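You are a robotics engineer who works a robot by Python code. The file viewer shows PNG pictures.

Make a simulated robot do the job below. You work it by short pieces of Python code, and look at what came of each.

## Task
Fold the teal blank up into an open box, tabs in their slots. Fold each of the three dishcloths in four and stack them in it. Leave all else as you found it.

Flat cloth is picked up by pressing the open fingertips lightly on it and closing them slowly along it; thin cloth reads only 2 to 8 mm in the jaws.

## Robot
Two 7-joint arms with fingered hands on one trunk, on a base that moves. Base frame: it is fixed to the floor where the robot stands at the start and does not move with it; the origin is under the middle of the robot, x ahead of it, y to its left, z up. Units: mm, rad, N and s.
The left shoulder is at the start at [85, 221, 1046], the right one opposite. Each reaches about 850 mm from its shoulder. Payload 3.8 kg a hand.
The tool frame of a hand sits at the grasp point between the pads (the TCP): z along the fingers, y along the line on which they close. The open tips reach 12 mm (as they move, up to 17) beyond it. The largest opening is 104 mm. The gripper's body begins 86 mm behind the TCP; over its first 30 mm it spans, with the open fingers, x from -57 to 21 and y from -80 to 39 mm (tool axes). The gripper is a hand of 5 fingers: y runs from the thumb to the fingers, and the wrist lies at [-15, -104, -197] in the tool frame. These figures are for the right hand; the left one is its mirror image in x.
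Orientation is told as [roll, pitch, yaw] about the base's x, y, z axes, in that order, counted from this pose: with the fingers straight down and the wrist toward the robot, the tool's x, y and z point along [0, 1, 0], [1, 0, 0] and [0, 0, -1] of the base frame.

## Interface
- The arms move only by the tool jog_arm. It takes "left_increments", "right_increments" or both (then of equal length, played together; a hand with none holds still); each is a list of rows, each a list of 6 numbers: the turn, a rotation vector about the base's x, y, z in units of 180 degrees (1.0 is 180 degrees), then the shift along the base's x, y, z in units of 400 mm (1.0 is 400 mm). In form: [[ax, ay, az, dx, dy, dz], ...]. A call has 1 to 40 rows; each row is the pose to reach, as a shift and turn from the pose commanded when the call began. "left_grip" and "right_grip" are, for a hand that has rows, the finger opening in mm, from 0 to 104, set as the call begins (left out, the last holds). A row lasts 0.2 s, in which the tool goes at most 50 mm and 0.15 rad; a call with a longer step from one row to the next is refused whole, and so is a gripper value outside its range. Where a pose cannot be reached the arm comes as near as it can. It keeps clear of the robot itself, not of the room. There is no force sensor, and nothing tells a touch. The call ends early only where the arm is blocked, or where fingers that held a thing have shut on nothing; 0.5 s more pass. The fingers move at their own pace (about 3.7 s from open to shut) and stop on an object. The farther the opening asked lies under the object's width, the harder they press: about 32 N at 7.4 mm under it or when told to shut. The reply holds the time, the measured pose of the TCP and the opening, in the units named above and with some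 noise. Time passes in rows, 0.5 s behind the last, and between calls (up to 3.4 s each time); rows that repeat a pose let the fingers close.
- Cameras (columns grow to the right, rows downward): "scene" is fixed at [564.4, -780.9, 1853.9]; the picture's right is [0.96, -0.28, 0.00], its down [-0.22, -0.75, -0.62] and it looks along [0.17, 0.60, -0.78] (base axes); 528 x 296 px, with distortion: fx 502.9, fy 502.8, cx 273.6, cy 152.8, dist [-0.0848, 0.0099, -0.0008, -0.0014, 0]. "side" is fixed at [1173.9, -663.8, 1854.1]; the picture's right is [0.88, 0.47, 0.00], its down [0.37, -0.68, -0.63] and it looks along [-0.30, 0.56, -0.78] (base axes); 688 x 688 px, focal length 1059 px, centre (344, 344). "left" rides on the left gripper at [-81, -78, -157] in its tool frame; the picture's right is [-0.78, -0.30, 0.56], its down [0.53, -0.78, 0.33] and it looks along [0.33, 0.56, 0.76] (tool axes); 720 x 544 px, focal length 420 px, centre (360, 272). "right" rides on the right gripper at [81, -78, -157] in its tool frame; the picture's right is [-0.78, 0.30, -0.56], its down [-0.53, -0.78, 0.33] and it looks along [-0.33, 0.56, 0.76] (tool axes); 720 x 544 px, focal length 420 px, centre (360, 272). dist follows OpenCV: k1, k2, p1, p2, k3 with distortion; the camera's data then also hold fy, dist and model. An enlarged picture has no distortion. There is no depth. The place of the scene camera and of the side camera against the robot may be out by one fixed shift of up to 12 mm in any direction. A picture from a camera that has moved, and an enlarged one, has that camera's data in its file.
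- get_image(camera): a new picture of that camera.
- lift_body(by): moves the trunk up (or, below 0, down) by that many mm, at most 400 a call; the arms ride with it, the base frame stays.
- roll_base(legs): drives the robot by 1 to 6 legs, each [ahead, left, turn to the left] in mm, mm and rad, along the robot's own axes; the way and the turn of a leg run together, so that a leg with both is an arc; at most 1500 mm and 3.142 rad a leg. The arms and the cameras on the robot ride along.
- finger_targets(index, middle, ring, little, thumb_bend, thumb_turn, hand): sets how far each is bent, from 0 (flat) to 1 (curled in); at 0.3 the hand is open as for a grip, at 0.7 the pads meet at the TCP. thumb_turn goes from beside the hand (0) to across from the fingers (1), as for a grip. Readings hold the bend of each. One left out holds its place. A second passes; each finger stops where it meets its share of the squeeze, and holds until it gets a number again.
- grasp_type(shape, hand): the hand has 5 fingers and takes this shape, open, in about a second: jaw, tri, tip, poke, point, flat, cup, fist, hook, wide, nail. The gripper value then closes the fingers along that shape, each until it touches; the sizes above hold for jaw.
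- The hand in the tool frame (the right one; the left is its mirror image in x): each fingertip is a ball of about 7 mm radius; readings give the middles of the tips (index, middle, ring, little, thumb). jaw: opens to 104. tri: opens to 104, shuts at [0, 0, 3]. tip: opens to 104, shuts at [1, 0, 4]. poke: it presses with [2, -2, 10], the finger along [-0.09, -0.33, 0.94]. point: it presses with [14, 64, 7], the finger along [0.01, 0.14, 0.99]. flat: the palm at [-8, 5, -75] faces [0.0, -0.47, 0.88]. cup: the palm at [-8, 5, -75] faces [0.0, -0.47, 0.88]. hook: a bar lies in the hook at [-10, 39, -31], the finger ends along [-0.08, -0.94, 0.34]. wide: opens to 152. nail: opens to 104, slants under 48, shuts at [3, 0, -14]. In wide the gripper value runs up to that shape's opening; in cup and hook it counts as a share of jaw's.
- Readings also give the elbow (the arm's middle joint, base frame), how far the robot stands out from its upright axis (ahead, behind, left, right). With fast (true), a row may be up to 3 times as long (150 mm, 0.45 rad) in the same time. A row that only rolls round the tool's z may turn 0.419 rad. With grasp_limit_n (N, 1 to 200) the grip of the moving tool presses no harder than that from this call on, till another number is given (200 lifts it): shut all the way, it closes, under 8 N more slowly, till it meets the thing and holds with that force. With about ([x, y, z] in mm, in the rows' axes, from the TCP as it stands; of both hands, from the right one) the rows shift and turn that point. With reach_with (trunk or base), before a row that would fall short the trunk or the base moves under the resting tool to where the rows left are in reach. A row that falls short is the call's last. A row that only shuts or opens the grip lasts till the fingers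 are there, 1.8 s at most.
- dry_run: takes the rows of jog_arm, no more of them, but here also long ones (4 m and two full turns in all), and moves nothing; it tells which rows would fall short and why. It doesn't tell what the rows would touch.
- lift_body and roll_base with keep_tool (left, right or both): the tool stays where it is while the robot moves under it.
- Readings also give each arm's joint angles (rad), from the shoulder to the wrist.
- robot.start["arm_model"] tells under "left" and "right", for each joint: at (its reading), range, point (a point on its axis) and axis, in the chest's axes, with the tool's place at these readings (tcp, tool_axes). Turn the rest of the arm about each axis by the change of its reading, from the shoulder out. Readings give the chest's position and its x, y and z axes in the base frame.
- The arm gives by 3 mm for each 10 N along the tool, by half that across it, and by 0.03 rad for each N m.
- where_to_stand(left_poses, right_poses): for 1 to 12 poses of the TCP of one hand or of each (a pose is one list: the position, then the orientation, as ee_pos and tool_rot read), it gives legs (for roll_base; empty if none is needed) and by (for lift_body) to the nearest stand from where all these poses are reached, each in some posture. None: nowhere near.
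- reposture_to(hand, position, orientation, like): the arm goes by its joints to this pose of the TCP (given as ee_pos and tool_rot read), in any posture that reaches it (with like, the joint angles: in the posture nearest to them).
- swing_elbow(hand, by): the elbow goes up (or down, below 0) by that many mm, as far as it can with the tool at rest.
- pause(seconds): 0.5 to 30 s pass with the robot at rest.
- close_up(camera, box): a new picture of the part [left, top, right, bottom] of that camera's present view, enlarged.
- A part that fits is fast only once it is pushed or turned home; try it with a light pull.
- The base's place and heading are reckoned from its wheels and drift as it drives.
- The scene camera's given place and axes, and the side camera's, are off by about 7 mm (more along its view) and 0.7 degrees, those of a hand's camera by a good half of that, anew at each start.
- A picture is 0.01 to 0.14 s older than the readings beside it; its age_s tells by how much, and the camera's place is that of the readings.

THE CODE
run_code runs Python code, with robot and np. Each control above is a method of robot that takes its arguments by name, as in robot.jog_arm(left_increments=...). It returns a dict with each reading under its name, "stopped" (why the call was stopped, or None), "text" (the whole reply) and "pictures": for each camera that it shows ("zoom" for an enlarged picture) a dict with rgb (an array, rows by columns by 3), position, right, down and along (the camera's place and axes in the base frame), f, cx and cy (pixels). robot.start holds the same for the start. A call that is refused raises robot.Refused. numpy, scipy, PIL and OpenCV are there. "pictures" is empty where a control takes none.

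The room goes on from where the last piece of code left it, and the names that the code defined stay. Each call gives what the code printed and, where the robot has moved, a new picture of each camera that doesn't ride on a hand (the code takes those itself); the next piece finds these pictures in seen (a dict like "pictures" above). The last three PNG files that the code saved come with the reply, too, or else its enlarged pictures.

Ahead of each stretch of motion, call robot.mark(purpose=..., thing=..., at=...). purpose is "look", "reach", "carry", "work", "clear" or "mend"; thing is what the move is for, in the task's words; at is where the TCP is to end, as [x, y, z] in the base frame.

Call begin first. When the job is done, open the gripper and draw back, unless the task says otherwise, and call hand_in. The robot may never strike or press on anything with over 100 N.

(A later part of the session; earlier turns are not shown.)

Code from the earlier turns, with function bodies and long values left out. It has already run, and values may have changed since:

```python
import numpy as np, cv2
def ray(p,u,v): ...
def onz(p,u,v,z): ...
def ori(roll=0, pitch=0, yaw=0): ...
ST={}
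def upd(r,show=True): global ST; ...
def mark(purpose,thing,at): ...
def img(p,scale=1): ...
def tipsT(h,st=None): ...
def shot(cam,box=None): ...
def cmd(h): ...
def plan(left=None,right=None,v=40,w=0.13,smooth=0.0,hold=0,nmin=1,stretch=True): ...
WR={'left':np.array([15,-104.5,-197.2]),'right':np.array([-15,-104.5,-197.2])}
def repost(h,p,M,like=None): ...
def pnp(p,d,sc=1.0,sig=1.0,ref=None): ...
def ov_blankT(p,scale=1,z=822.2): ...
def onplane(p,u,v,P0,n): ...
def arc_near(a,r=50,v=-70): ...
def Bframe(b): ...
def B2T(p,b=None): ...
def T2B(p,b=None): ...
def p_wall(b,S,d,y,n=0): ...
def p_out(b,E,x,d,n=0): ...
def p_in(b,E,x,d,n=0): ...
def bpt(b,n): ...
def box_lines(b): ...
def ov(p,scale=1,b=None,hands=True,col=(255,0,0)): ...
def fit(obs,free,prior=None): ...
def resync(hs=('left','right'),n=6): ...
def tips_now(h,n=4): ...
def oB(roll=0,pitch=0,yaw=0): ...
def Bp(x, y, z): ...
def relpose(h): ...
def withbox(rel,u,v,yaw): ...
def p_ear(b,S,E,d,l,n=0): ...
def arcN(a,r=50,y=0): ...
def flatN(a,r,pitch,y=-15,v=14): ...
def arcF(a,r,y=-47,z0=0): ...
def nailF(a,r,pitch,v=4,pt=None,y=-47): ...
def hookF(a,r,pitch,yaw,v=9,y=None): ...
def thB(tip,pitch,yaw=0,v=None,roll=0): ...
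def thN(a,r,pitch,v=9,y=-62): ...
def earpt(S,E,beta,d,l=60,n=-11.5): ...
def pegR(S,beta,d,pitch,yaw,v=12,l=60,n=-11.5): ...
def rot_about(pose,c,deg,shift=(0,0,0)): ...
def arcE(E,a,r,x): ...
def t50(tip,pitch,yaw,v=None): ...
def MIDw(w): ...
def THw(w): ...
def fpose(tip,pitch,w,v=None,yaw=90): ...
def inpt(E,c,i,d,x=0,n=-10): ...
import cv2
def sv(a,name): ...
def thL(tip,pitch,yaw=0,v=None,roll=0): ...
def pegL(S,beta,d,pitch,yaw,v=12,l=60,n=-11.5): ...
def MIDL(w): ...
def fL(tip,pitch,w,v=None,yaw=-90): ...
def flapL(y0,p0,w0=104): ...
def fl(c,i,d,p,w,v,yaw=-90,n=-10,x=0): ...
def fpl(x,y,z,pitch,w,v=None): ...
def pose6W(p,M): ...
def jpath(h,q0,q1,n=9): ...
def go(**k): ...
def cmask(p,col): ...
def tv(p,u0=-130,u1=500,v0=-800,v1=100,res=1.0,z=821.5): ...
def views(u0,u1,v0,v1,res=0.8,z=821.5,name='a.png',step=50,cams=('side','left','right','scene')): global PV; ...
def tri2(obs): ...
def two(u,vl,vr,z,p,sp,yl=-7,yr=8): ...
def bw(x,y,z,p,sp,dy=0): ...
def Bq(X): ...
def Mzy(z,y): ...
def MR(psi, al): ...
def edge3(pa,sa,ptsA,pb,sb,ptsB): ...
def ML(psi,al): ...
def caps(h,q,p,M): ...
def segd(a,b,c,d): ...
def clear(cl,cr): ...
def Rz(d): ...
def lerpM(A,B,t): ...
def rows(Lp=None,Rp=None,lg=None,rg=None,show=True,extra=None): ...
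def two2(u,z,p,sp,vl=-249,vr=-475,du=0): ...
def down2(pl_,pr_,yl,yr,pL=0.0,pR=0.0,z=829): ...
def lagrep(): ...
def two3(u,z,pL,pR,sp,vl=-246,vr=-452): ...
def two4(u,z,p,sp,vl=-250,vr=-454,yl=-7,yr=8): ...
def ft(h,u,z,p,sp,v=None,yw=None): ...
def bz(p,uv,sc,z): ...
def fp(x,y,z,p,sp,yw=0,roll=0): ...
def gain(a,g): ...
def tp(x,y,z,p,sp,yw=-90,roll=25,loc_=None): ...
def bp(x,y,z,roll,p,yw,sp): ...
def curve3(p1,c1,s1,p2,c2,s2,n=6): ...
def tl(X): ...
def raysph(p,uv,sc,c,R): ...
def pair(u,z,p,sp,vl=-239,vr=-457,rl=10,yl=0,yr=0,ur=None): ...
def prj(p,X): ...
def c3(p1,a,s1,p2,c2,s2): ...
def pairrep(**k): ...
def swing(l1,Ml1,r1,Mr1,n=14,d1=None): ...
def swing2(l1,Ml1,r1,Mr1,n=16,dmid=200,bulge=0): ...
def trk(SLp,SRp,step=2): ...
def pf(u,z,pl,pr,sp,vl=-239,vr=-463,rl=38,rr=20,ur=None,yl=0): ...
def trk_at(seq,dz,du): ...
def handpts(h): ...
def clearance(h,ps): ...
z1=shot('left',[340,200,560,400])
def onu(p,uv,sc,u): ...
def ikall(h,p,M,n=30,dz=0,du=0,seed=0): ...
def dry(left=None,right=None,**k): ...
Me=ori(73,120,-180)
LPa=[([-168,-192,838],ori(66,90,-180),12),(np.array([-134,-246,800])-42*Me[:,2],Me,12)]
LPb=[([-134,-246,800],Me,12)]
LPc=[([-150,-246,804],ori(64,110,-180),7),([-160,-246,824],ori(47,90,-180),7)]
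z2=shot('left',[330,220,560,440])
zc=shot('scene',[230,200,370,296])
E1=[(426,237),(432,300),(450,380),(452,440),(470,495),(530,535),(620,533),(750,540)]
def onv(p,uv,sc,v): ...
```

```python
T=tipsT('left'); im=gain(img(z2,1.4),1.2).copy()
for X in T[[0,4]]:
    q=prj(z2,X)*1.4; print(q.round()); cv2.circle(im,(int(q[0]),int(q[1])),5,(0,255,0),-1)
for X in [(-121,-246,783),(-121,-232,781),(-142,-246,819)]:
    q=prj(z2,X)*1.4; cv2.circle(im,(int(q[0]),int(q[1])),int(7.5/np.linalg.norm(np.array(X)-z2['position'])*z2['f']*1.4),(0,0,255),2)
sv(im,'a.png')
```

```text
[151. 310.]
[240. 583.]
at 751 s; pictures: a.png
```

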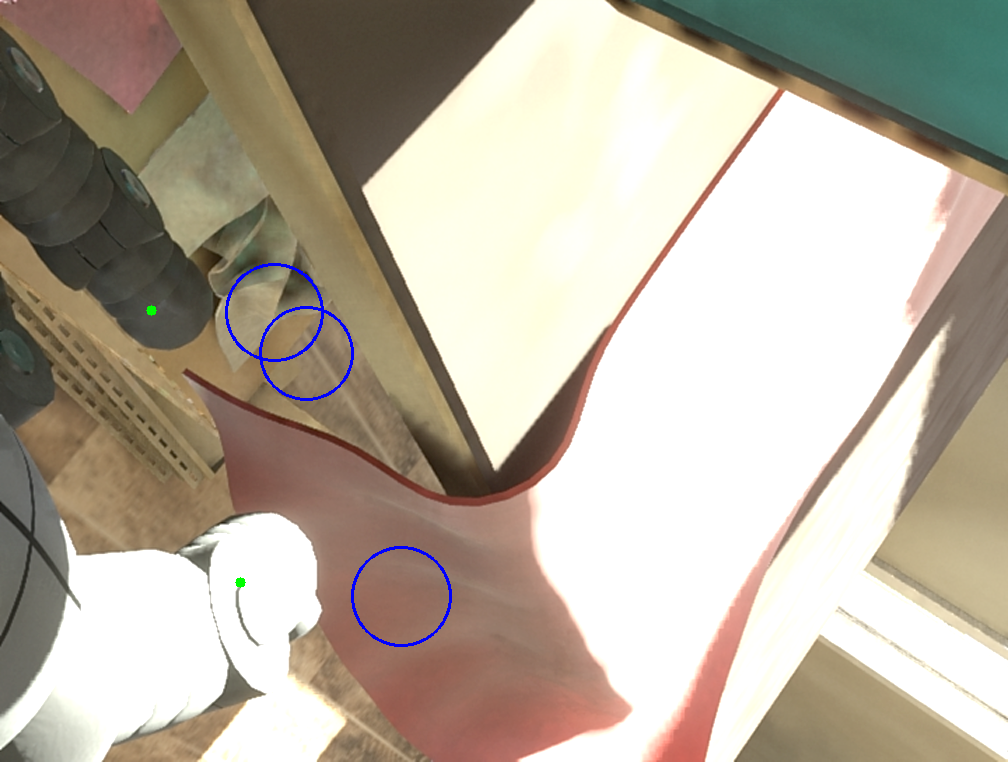

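```python
LP=[([-133,-215,797],Me,10),([-133,-245,798],Me,12),([-148,-245,803],ori(64,110,-180),7),([-158,-245,826],ori(47,90,-180),7)]
print(dry(left=LP,smooth=0.3)[:2])
go(left=LP,smooth=0.3)
z2=shot('left',[300,240,530,460]); sv(gain(img(z2,1.4),1.0),'a.png'); zc=shot('scene',[230,220,330,290]); sv(gain(img(zc,2),1.0),'c.png'); zb=shot('side',[60,480,200,620]); sv(img(zb),'b.png')
```

```text
(10, 'every row is in reach')
left T [-159.4 -245.1  826.3] [  80.    89.7 -147.1] lag [-1.4 -0.1  0.3] [-0.1  0.2 -0.1] w 28.5 tip [0.59, 0.93, 0.95, 0.96, 0.58, 1.0] q [-0.08, 0.7, -1.11, 1.87, -0.46, -0.38, -2.3] elb [-437.  145. 1076.]
right T [-143.4 -462.9  839.1] [ 19.6 -50.2   0.6] lag [-0.4  0.1  1.1] [-0.3 -0.2  0.3] w 0.0 tip [0.64, 1.0, 1.0, 1.0, 0.7, 1.0] q [-0.74, 0.31, 0.01, 1.7, -0.11, 0.65, 0.54] elb [-591. -555. 1093.]
t 753.5 base T [-438.7 -242.1] 0.4 chest [-465.3 -244.2 1317.1] bow 0.8 [-387.0, 69.0]
at 754 s; pictures: scene, side, a.png, c.png, b.png
```

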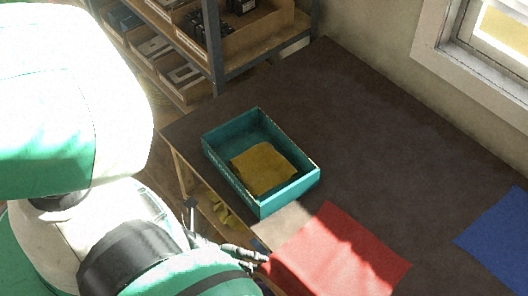

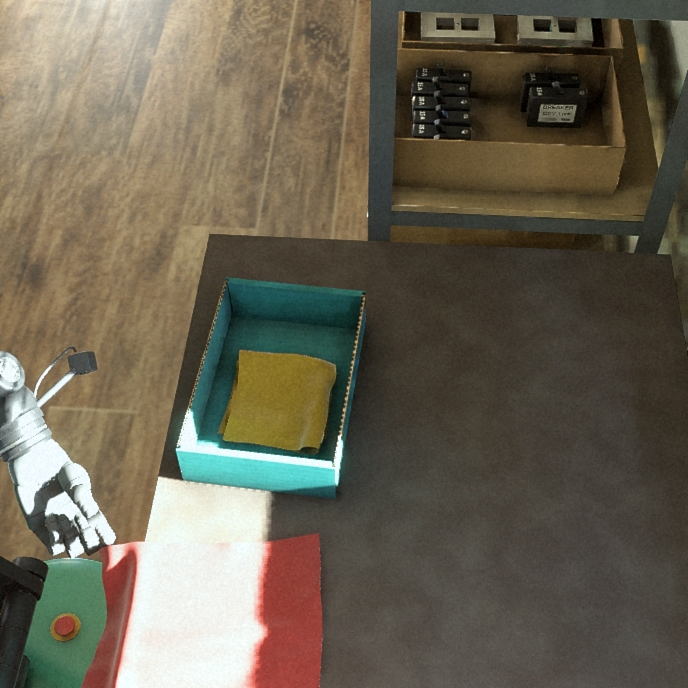

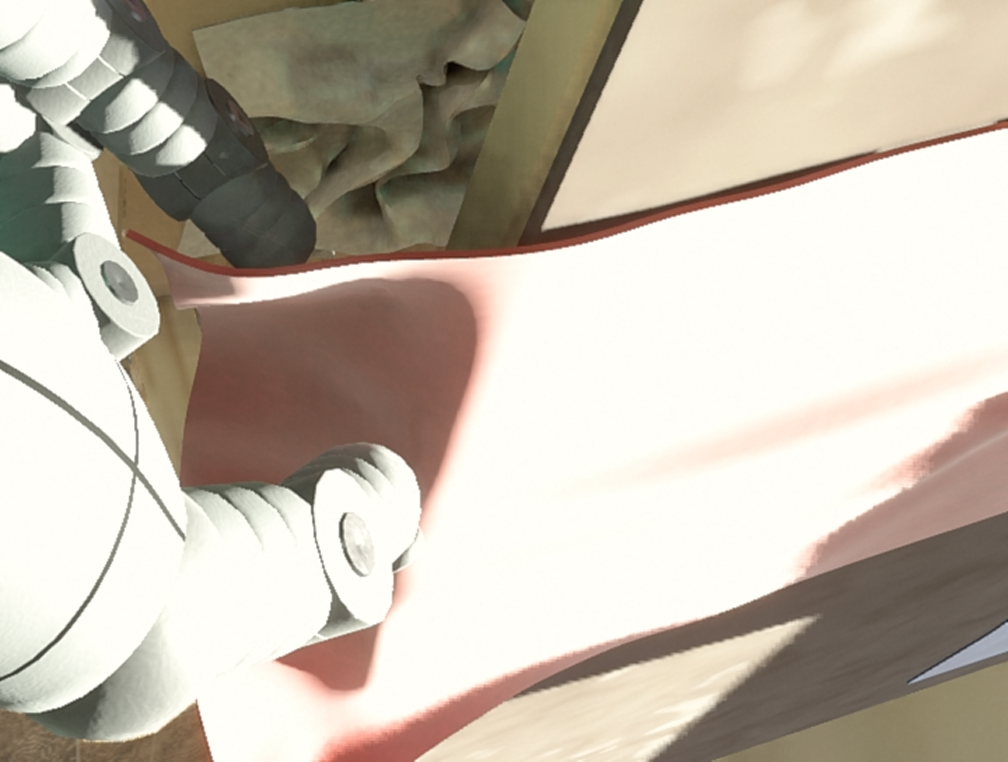

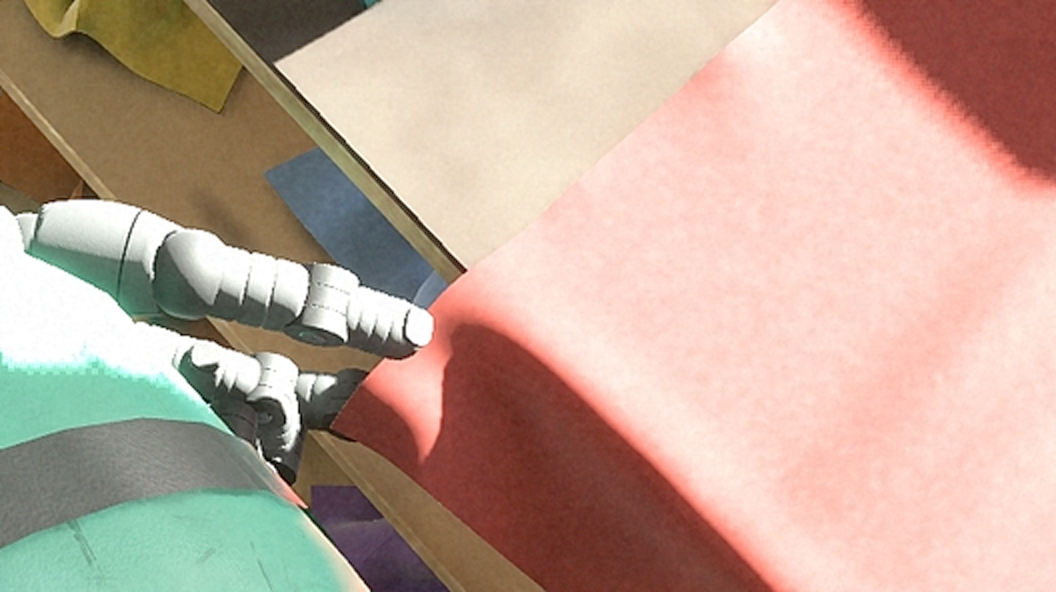

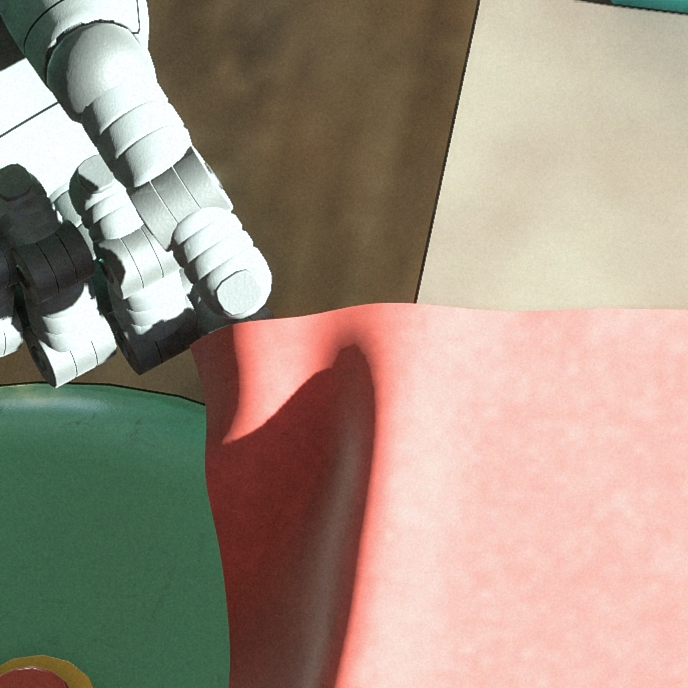

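```python
T=tipsT('left'); print('tips',T[[0,4]].round(1))
print('corner',tri2([(zb,(191,346),1),(zc,(330,430),2)]),tri2([(z2,(128-15,234+6),1.4),(zb,(191,346),1)]))
print('thumb fixed cams',tri2([(zb,(232,282),1),(zc,(404,330),2)]))
for a in [(240,321),(300,313),(380,302)]: print('side edge',c3(zb,a,1,zc,[(330,430),(370,372),(432,312),(465,272),(520,232)],2))
for a in [(205,410),(210,500),(228,600)]: print('top edge',c3(zb,a,1,zc,[(330,430),(365,447),(415,483),(480,540),(545,592)],2))
```

```text
tips [[-157.1 -247.6  805.9]
 [-157.3 -247.7  846.9]]
corner (array([-177. , -240.8,  804.8]), [0.2, 0.2]) (array([-176.8, -241.2,  806.1]), [0.2, 0.2])
thumb fixed cams (array([-157.1, -249. ,  851.2]), [0.4, 0.4])
side edge (array([-163.4, -240.4,  817.8]), [0.1, 0.1])
side edge (array([-148.6, -240.7,  823.9]), [0.0, 0.0])
side edge (array([-130.5, -238.7,  827.1]), [0.0, 0.0])
top edge (array([-171.2, -254.5,  802. ]), [0.1, 0.1])
top edge (array([-166.5, -274.6,  798.4]), [0.1, 0.1])
top edge (array([-160.6, -292.9,  787.6]), [0.0, 0.0])
at 754 s; pictures: none, as the robot has not moved
```

```python
p,M=cmd('left')
go(left=[(p+np.array([-3,-10,-3]),M,6)])
zc=shot('scene',[230,220,330,290]); zb=shot('side',[60,480,200,620]); sv(np.hstack([img(zb),cv2.resize(img(zc),(1227,688))]),'b.png')
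print(tipsT('left')[[0,4]].round(1))
```

```text
left T [-161.7 -255.7  823.9] [ 120.6   89.7 -106.7] lag [-0.7 -0.7  0.9] [-0.3  0.1 -0.3] w 28.5 tip [0.59, 0.93, 0.95, 0.96, 0.58, 1.0] q [-0.08, 0.67, -1.11, 1.85, -0.48, -0.38, -2.31] elb [-437.  137. 1071.]
right T [-143.3 -462.7  839.1] [ 19.6 -50.2   0.6] lag [-0.3  0.3  1.1] [-0.3 -0.2  0.3] w 0.0 tip [0.64, 1.0, 1.0, 1.0, 0.7, 1.0] q [-0.74, 0.31, 0.01, 1.7, -0.11, 0.65, 0.54] elb [-591. -555. 1093.]
t 754.5 base T [-438.6 -242. ] 0.4 chest [-465.2 -244.1 1317.1] bow 0.8 [-387.0, 69.0]
[[-159.3 -258.2  803.5]
 [-159.6 -258.2  844.5]]
at 755 s; pictures: scene, side, b.png
```

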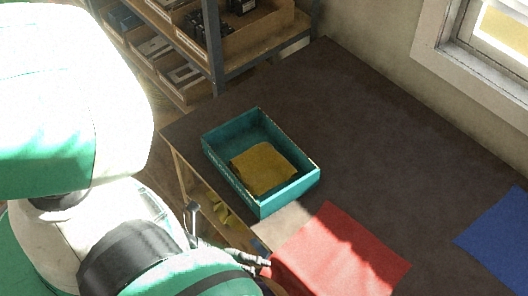

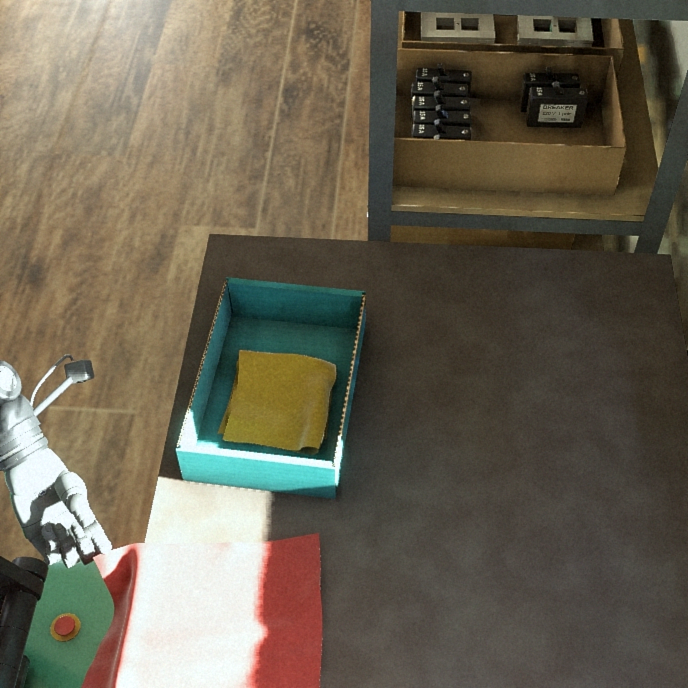

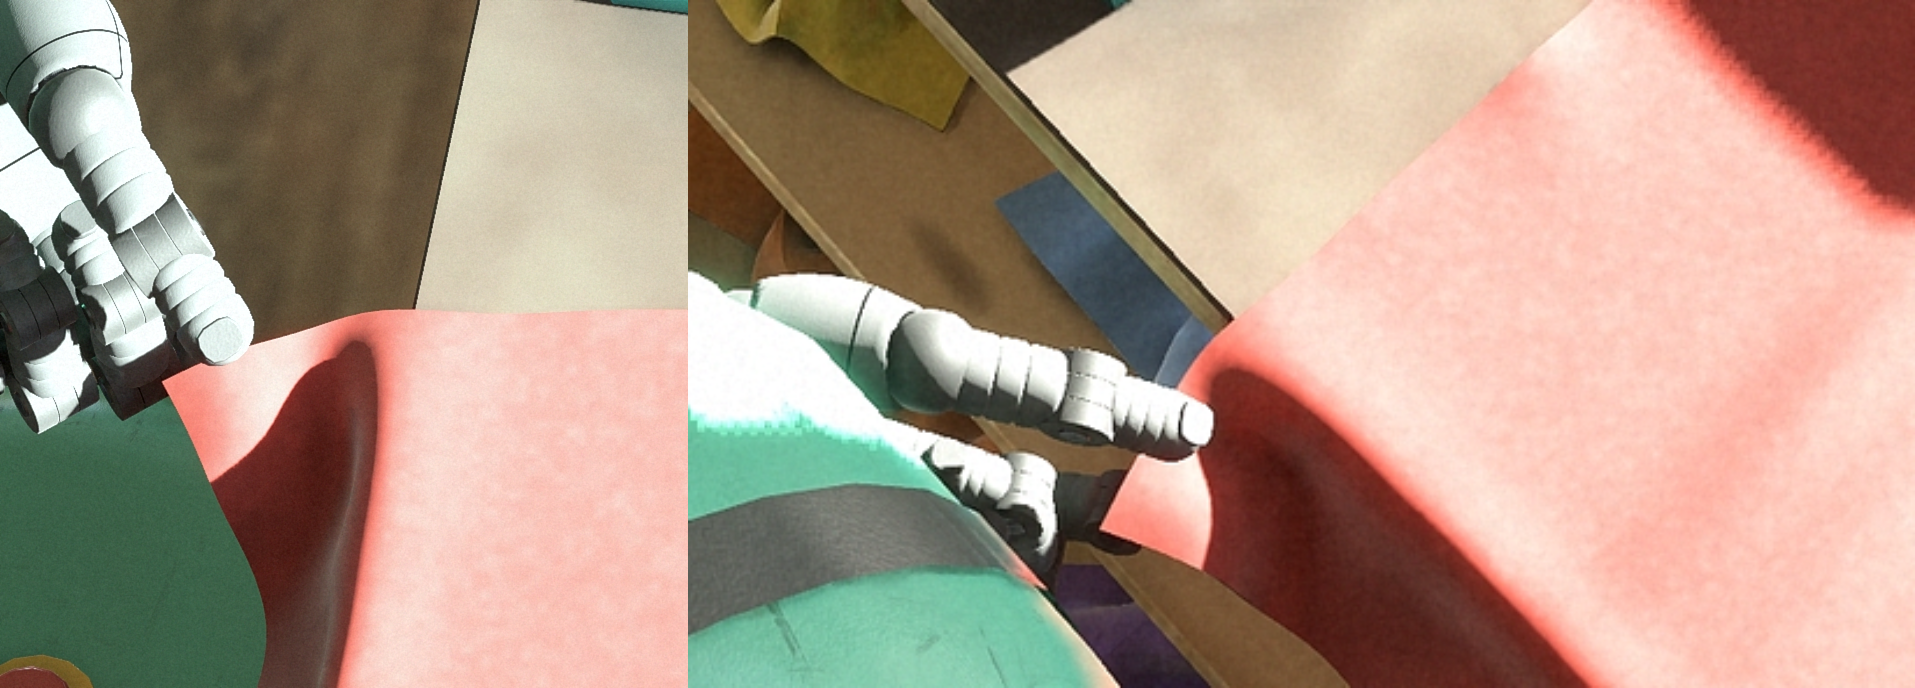

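```python
s=1227/528
print('corner',tri2([(zb,(163,381),1),(zc,(1100-688,528),s)]))
for a in [(252,345),(310,326),(380,310)]: print('side edge',c3(zb,a,1,zc,[(412,528),(447,455),(495,380),(545,322),(600,275)],s))
for a in [(190,440),(225,510),(262,610)]: print('top edge',c3(zb,a,1,zc,[(412,528),(460,548),(520,570),(590,620),(660,688)],s))
z2=shot('left',[300,240,530,460]); sv(gain(img(z2,1.4),0.9),'a.png')
```

```text
corner (array([-178.7, -253.8,  813.2]), [0.0, 0.0])
side edge (array([-159.7, -245.6,  816.8]), [0.0, 0.0])
side edge (array([-146.7, -242. ,  820.5]), [0.0, 0.0])
side edge (array([-130.4, -240.1,  826.1]), [0.0, 0.0])
top edge (array([-171. , -265.3,  808.6]), [0.1, 0.1])
top edge (array([-162.1, -277.6,  800.4]), [0.1, 0.1])
top edge (array([-153.7, -293. ,  783.7]), [0.0, 0.0])
at 755 s; pictures: a.png
```

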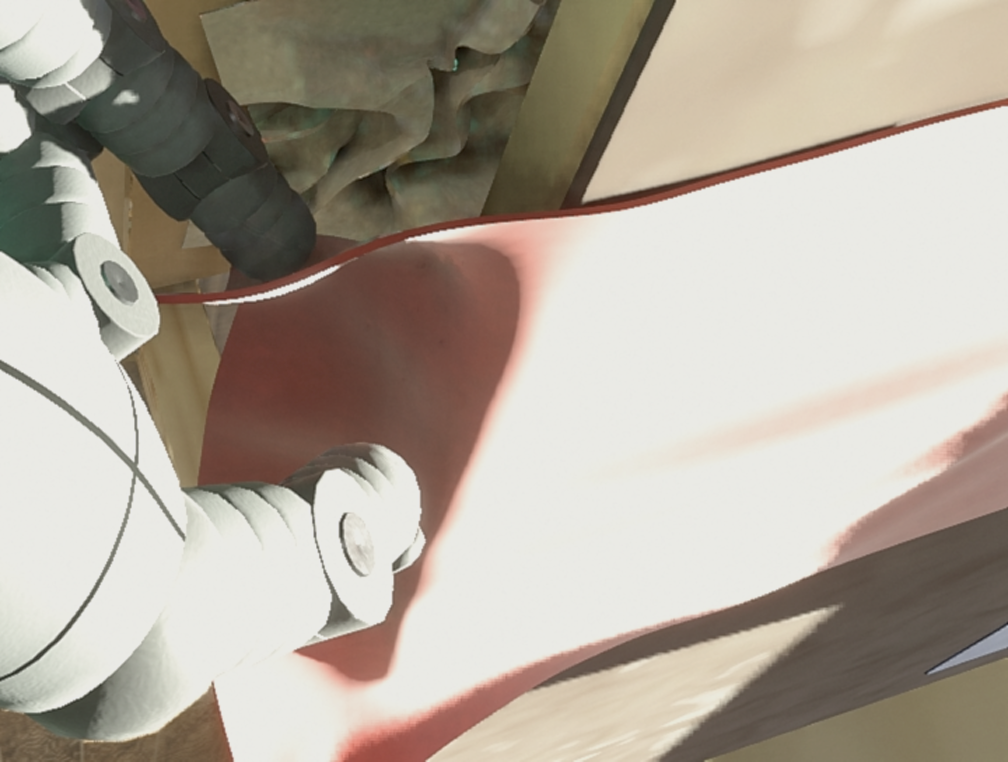

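```python
p,M=cmd('left')
try: rows(Lp=[(p+np.array([0,0,-d]),M) for d in (1,3,5,6,6)],lg=0)
except Exception as e: print(e)
z2=shot('left',[300,240,530,460]); zr=shot('right'); sv(np.hstack([gain(img(z2,1),0.9),img(zr)]),'a.png'); zc=shot('scene',[230,220,330,290]); zb=shot('side',[60,480,200,620]); sv(np.hstack([img(zb),cv2.resize(img(zc),(1227,688))]),'b.png')
print(np.round(ST['left_fingertips'],1)[[0,4]])
zs=shot('side'); zS=shot('scene',[300,180,440,296]); sv(img(zS,2),'c.png')
```

```text
left T [-161.7 -255.5  818.1] [ 121.5   89.7 -105.8] lag [-0.7 -0.5  1.1] [-0.3  0.1 -0.3] w 0.0 tip [0.69, 0.93, 0.95, 0.96, 0.7, 1.0] q [-0.08, 0.65, -1.11, 1.83, -0.49, -0.37, -2.3] elb [-439.  134. 1069.]
right T [-143.4 -462.8  839.2] [ 19.6 -50.2   0.6] lag [-0.4  0.2  1.2] [-0.3 -0.2  0.3] w 0.0 tip [0.64, 1.0, 1.0, 1.0, 0.7, 1.0] q [-0.74, 0.31, 0.01, 1.7, -0.11, 0.65, 0.54] elb [-591. -555. 1093.]
t 756.0 base T [-438.6 -242. ] 0.4 chest [-465.2 -244.1 1317.1] bow 0.8 [-387.0, 69.0]
[[-1.3  4.7  4.5]
 [ 0.4 -9.2  4.1]]
at 756 s; pictures: scene, side, a.png, b.png, c.png
```

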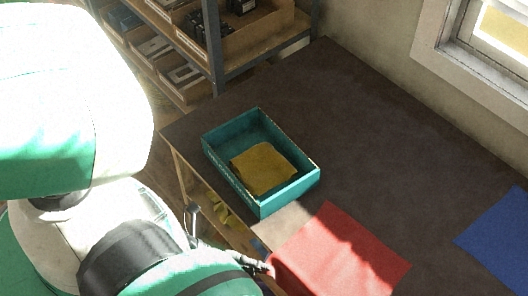

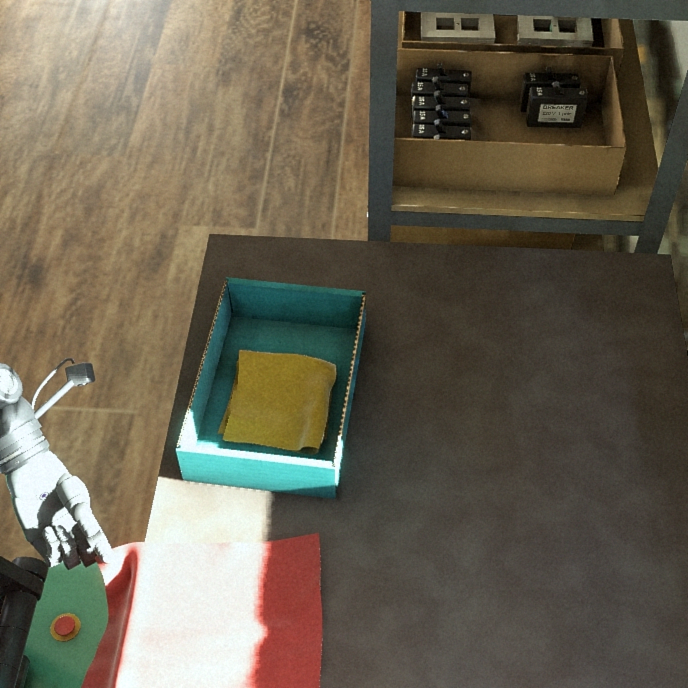

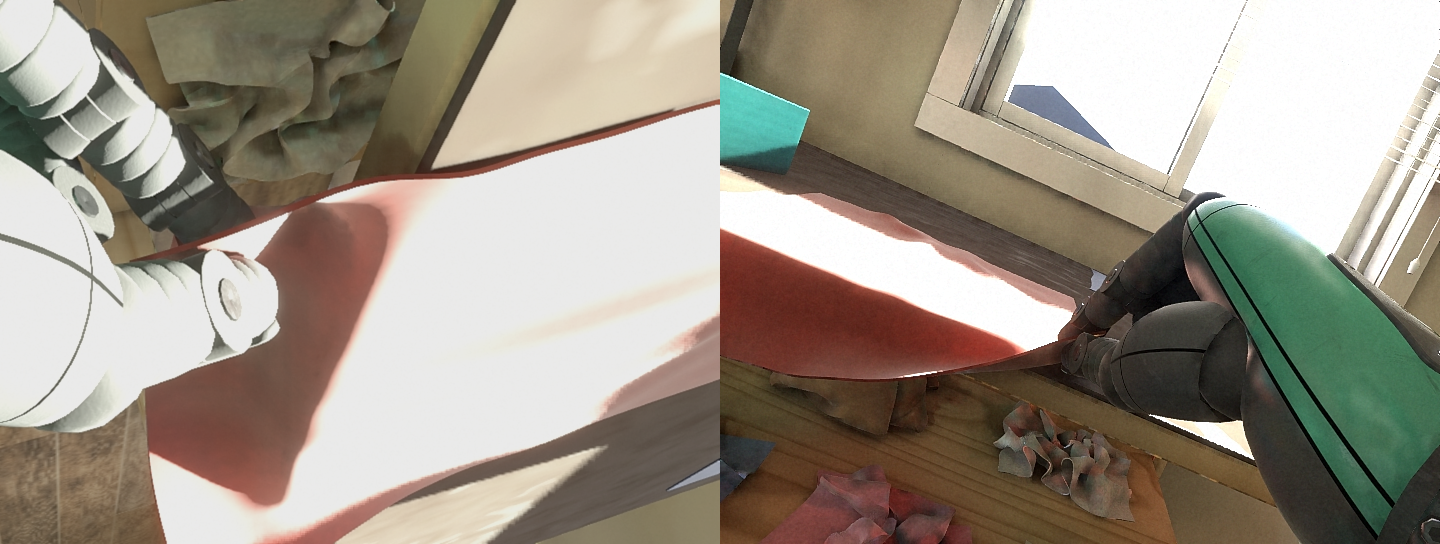

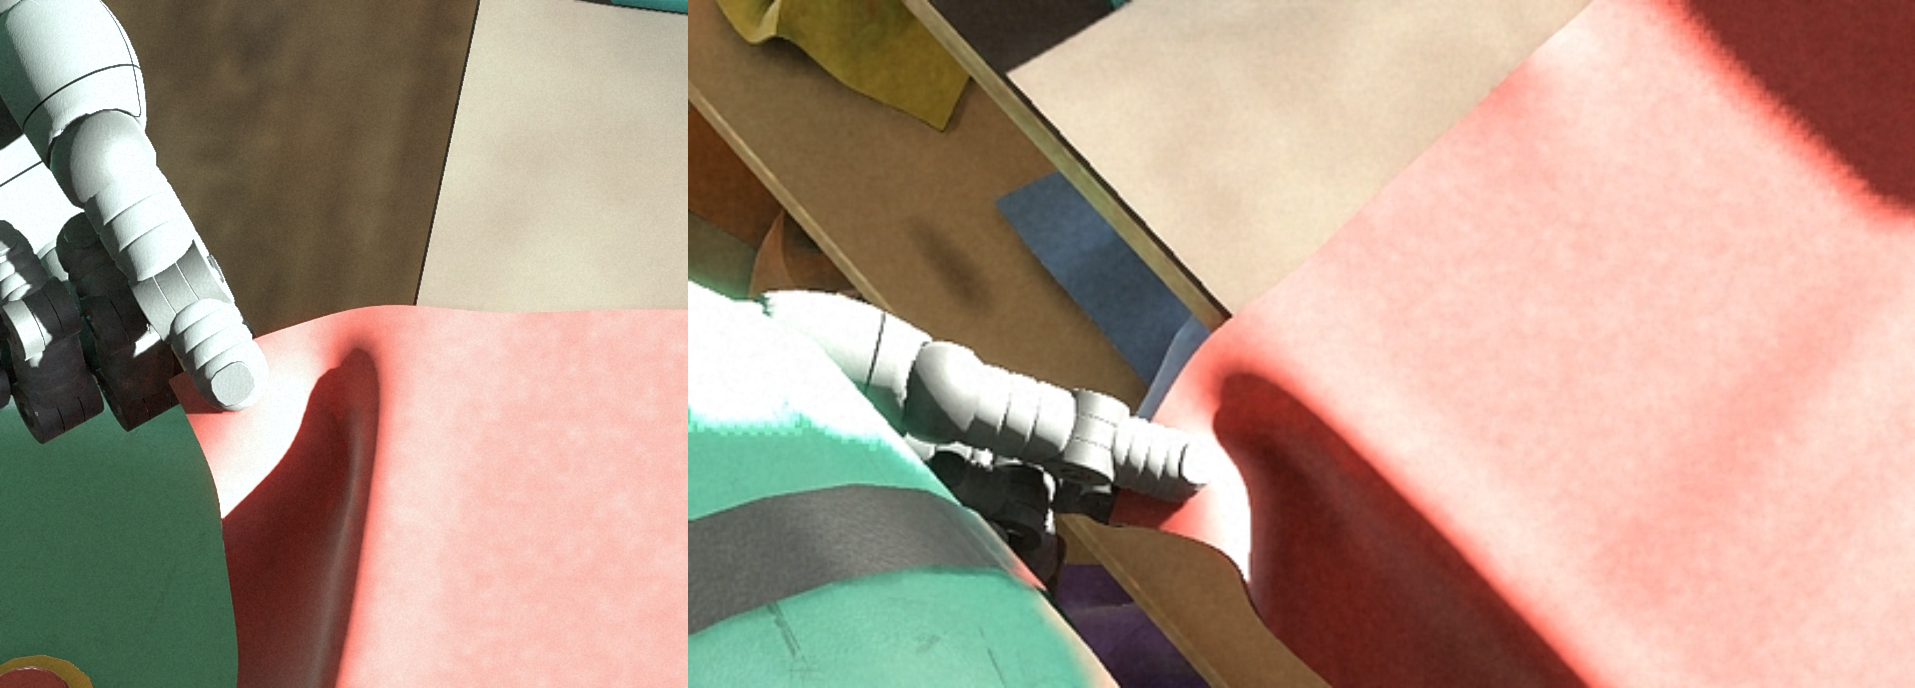

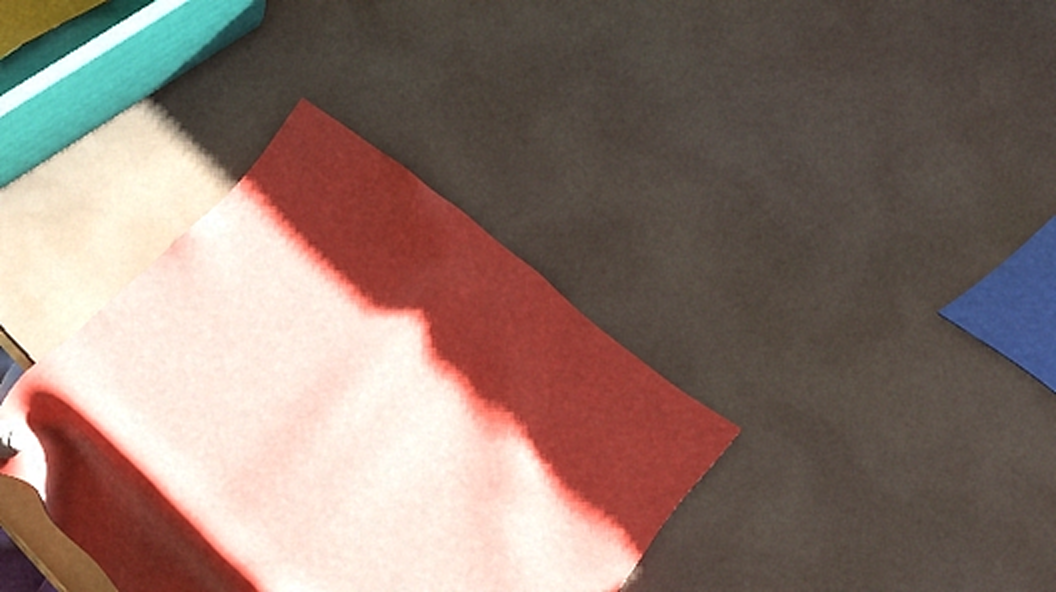

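```python
FL=onz(zS,304/2,98/2,821.5); FR=onz(zS,741/2,430/2,821.5); print('far corners',FL.round(1),FR.round(1),np.linalg.norm(FL-FR).round(1),'side',onz(zs,319,534,821.5).round(1))
def pg(ul,ur,z,rl,pl,rr,pr,sp,vl=-240,vr=-464,zr=None,yl=0): return ([ul,vl,z],ori(rl,pl,-180+yl),sp),([ur,vr,z if zr is None else zr],ori(rr,pr,0),sp)
s1=[pg(-158,-146,850,52,74,20,-42,10,vl=-246,zr=856),pg(-138,-132,886,55,54,20,-25,13,vl=-241),pg(-98,-96,918,55,36,20,-6,14),pg(-45,-45,930,50,22,20,10,14)]
s2=[pg(0,0,910,44,14,20,18,13),pg(34,34,878,37,8,18,25,11),pg(54,54,856,33,5,16,28,8)]
trk_at(s1,0,0); print(dry(left=[s[0] for s in s1],right=[s[1] for s in s1],smooth=0.4)[:2])
P=plan(left=[s[0] for s in s1+s2],right=[s[1] for s in s1+s2],smooth=0.4); print(clearance('left',P['left']))
```

```text
far corners [  65.9 -213.5  821.5] [  91.  -463.7  821.5] 251.5 side [  66.  -214.3  821.5]
left
   [-158, -246, 850] [0.33, 0.86, -1.39, 2.02, 0.25, -0.49, -2.51] err 0.0 elb [-360.  185. 1116.] d 381 cam [-168.  -72.  934.]
   [-138, -241, 886] [0.62, 0.89, -1.41, 2.03, 1.13, -0.66, -2.89] err 0.1 elb [-311.  194. 1150.] d 378 cam [-111.  -66.  963.]
   [-98, -240, 918] [0.72, 0.79, -1.27, 1.85, 1.61, -0.99, -3.0] err 0.0 elb [-278.  172. 1152.] d 422 cam [-49. -65. 983.]
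   [-45, -240, 930] [0.85, 0.6, -1.21, 1.52, 1.78, -1.27, -2.93] err 0.0 elb [-234.  127. 1152.] d 490 cam [ 13. -68. 995.]
right
   [-146, -464, 856] [-0.83, 0.38, 0.02, 1.88, -0.09, 0.42, 0.6] err 0.0 elb [-609. -568. 1115.] d 414 cam [-321. -442.  934.]
   [-132, -464, 886] [-0.87, 0.63, 0.03, 2.16, 0.07, -0.09, 0.73] err 0.0 elb [-588. -634. 1145.] d 346 cam [-277. -442. 1012.]
   [-96, -464, 918] [-0.62, 0.98, -0.01, 2.25, 0.49, -0.59, 0.82] err 0.0 elb [-498. -701. 1167.] d 322 cam [-192. -442. 1084.]
   [-45, -464, 930] [-0.08, 0.92, -0.22, 2.05, 0.86, -1.04, 0.65] err 0.0 elb [-414. -687. 1133.] d 374 cam [ -91. -442. 1116.]
(15, 'every row is in reach')
[(73, 46, -261), (64, 47, -259), (55, 48, -256), (45, 47, -254), (36, 48, -252), (33, 52, -251), (34, 57, -250), (39, 62, -249), (44, 67, -249), (49, 75, -249), (52, 81, -249), (50, 87, -249), (48, 94, -249), (49, 101, -249), (49, 102, -249), (47, 98, -249), (46, 95, -249), (44, 91, -249), (42, 86, -250), (39, 80, -252), (38, 74, -254), (36, 68, -256), (32, 63, -258), (29, 58, -259), (26, 53, -260), (23, 48, -262)]
at 756 s; pictures: scene, side
```

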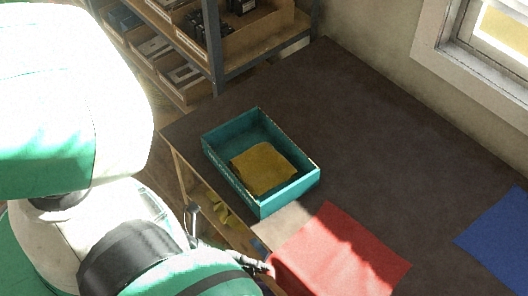

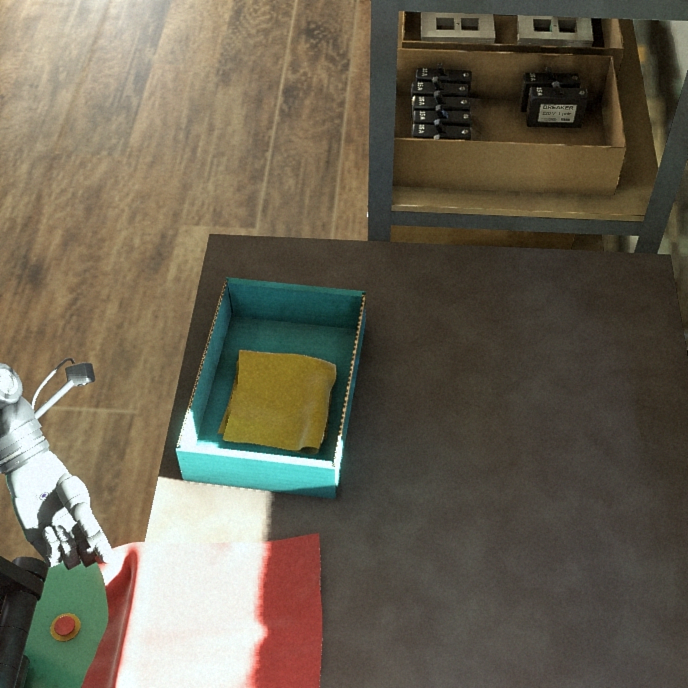

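```python
def pg(ul,ur,z,rl,pl,rr,pr,sp,vl=-240,vr=-464,zr=None,yl=6): return ([ul,vl,z],ori(rl,pl,-180+yl),sp),([ur,vr,z if zr is None else zr],ori(rr,pr,yl),sp)
s1=[pg(-162,-146,850,50,74,20,-42,10,vl=-249,vr=-466,zr=856,yl=2),pg(-146,-126,886,50,54,20,-25,13,vl=-246,vr=-468,yl=4),pg(-110,-88,918,48,36,20,-6,14,vl=-243,vr=-466),pg(-58,-36,930,44,22,20,10,14,vl=-238,vr=-461)]
print(dry(left=[s[0] for s in s1],right=[s[1] for s in s1],smooth=0.4)[:2])
mark('work','red dishcloth first fold',[64,-453,846])
go(left=[s[0] for s in s1],right=[s[1] for s in s1],smooth=0.4)
za=shot('left'); zr=shot('right'); zb=shot('side',[100,420,368,688]); zc=shot('scene',[250,160,440,296])
sv(gain(np.hstack([img(za,1.2),img(zr,1.2)]),1),'a.png'); sv(gain(img(zb),1),'b.png'); sv(gain(img(zc,2),1.0),'c.png')
```

```text
(14, 'every row is in reach')
left T [ -59.3 -239.1  931.5] [  44.5   21.9 -173.7] lag [-1.3 -1.1  1.5] [-0.4  0.1  0.1] w 0.0 tip [0.69, 1.0, 1.0, 1.0, 0.73, 1.0] q [0.82, 0.65, -1.22, 1.69, 1.64, -1.18, -2.65] elb [-241.  134. 1153.]
right T [ -36.3 -460.9  931.1] [20.2  9.6  5.9] lag [-0.3  0.1  1.1] [ 0.3 -0.4 -0.2] w 0.0 tip [0.62, 1.0, 1.0, 1.0, 0.7, 1.0] q [0.17, 1.12, -0.53, 1.98, 1.04, -0.88, 0.64] elb [-374. -721. 1183.]
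t 759.8 base T [-438.6 -242. ] 0.4 chest [-465.8 -244.1 1317.4] bow 0.8 [-387.0, 69.0]
at 760 s; pictures: scene, side, a.png, b.png, c.png
```

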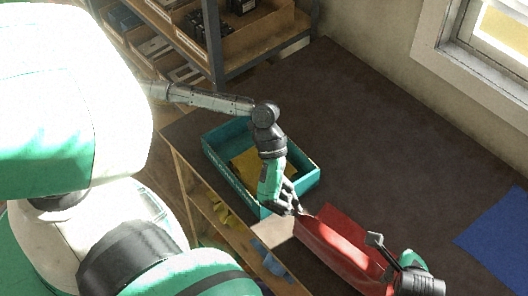

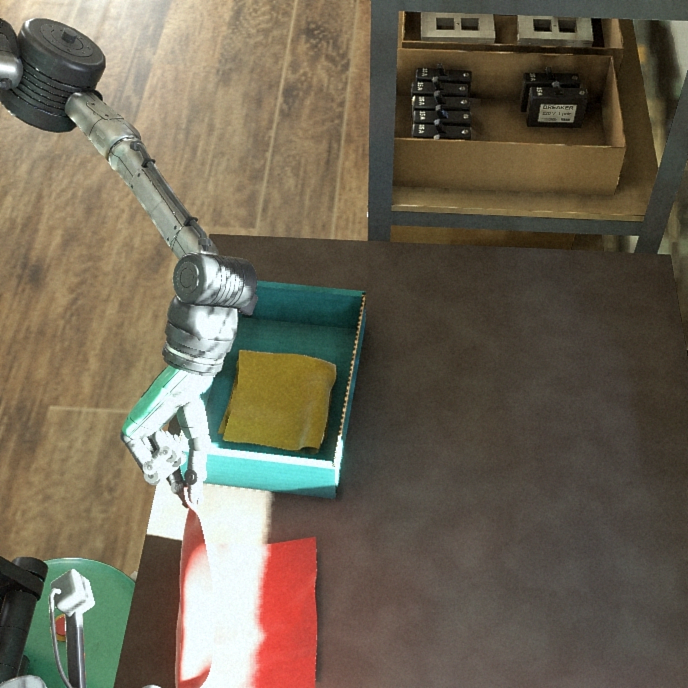

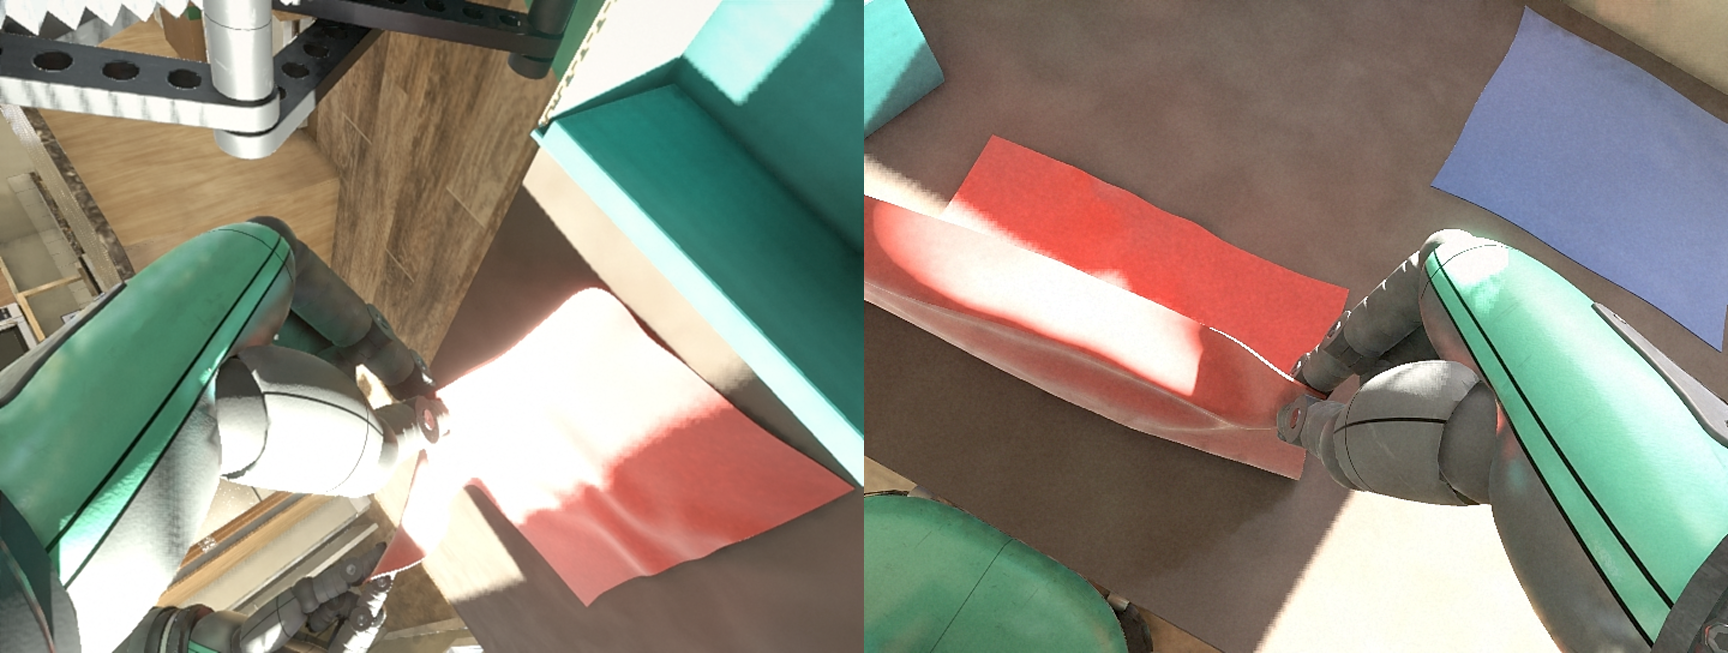

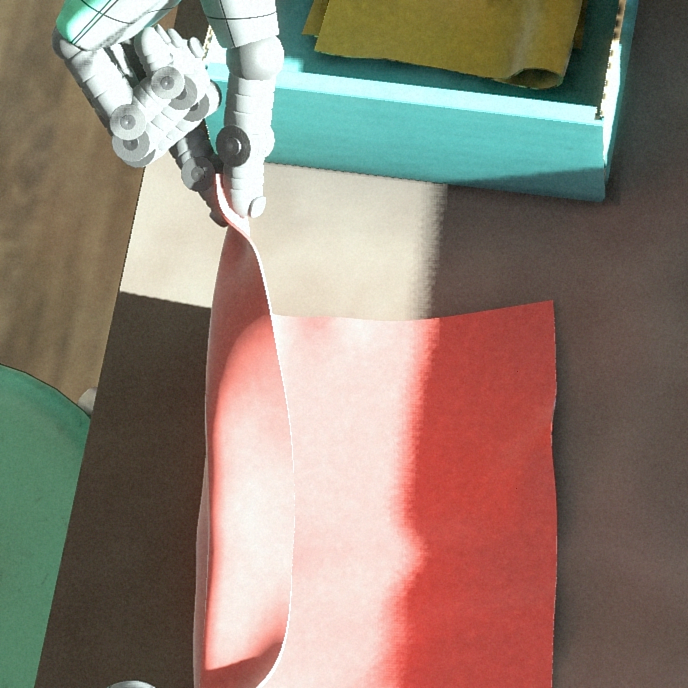

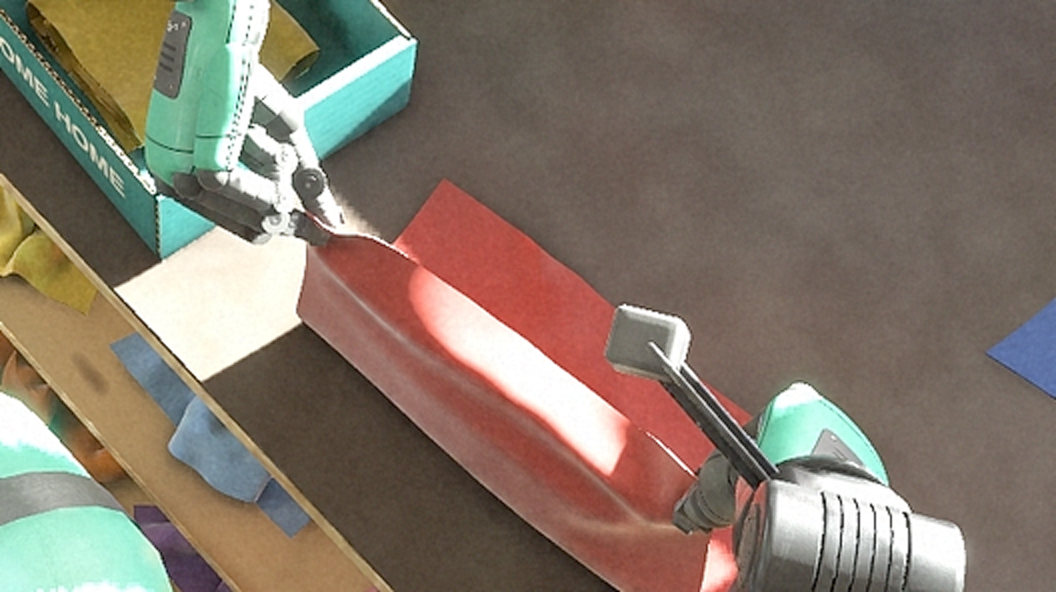

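```python
print('FL',onz(zb,553,301,821.5).round(1),onz(zc,445/2,180/2,821.5).round(1),onz(zr,(994-864)/1.2,135/1.2,821.5).round(1),onz(za,853/1.2,487/1.2,821.5).round(1))
print('FR',onz(zr,(1347-864)/1.2,290/1.2,821.5).round(1),onz(za,586/1.2,606/1.2,821.5).round(1))
s2=[pg(-14,10,912,40,16,20,18,13,vl=-235,vr=-459)]
go(left=[s[0] for s in s2],right=[s[1] for s in s2])
r=robot.lift_body(by=-70,keep_tool='both'); upd(r,True); print(r.get('stopped'))
```

```text
FL [  62.4 -218.6  821.5] [  61.6 -219.2  821.5] [  65.6 -218.4  821.5] [  60.5 -214.7  821.5]
FR [  90.6 -466.2  821.5] [  86.5 -458.9  821.5]
left T [ -14.  -235.8  912.9] [  40.2   15.9 -174. ] lag [ 0.  -0.8  0.9] [-0.2  0.1 -0.1] w 0.0 tip [0.69, 1.0, 1.0, 1.0, 0.73, 1.0] q [0.9, 0.49, -1.22, 1.37, 1.71, -1.32, -2.7] elb [-213.   92. 1153.]
right T [  10.5 -459.4  912.9] [20.2 17.9  6.2] lag [ 0.5 -0.4  0.9] [ 0.2 -0.   0.2] w 0.0 tip [0.62, 1.0, 1.0, 1.0, 0.7, 1.0] q [0.43, 0.89, -0.63, 1.68, 1.1, -1.11, 0.5] elb [-321. -681. 1147.]
t 761.7 base T [-438.6 -242. ] 0.4 chest [-464.7 -244.2 1317.5] bow 0.8 [-387.0, 69.0]
left T [ -15.  -235.   913.8] [  40.2   16.  -173.9] lag [-1.   0.   1.8] [-0.2 -0.   0. ] w 0.0 tip [0.68, 1.0, 1.0, 1.0, 0.73, 1.0] q [1.0, 0.57, -1.17, 1.57, 1.75, -1.39, -2.54] elb [-200.  114. 1103.]
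right T [   9.9 -459.1  914.7] [20.1 17.7  6.1] lag [-0.1 -0.1  2.7] [ 0.1 -0.3  0.1] w 0.0 tip [0.62, 1.0, 1.0, 1.0, 0.7, 1.0] q [0.5, 0.99, -0.56, 1.85, 1.17, -1.23, 0.59] elb [-313. -700. 1101.]
t 763.5 base T [-438.6 -242. ] 0.4 chest [-454.7 -244.  1248.4] bow 2.9 [-317.0, 139.0]
None
at 764 s; pictures: scene, side
```

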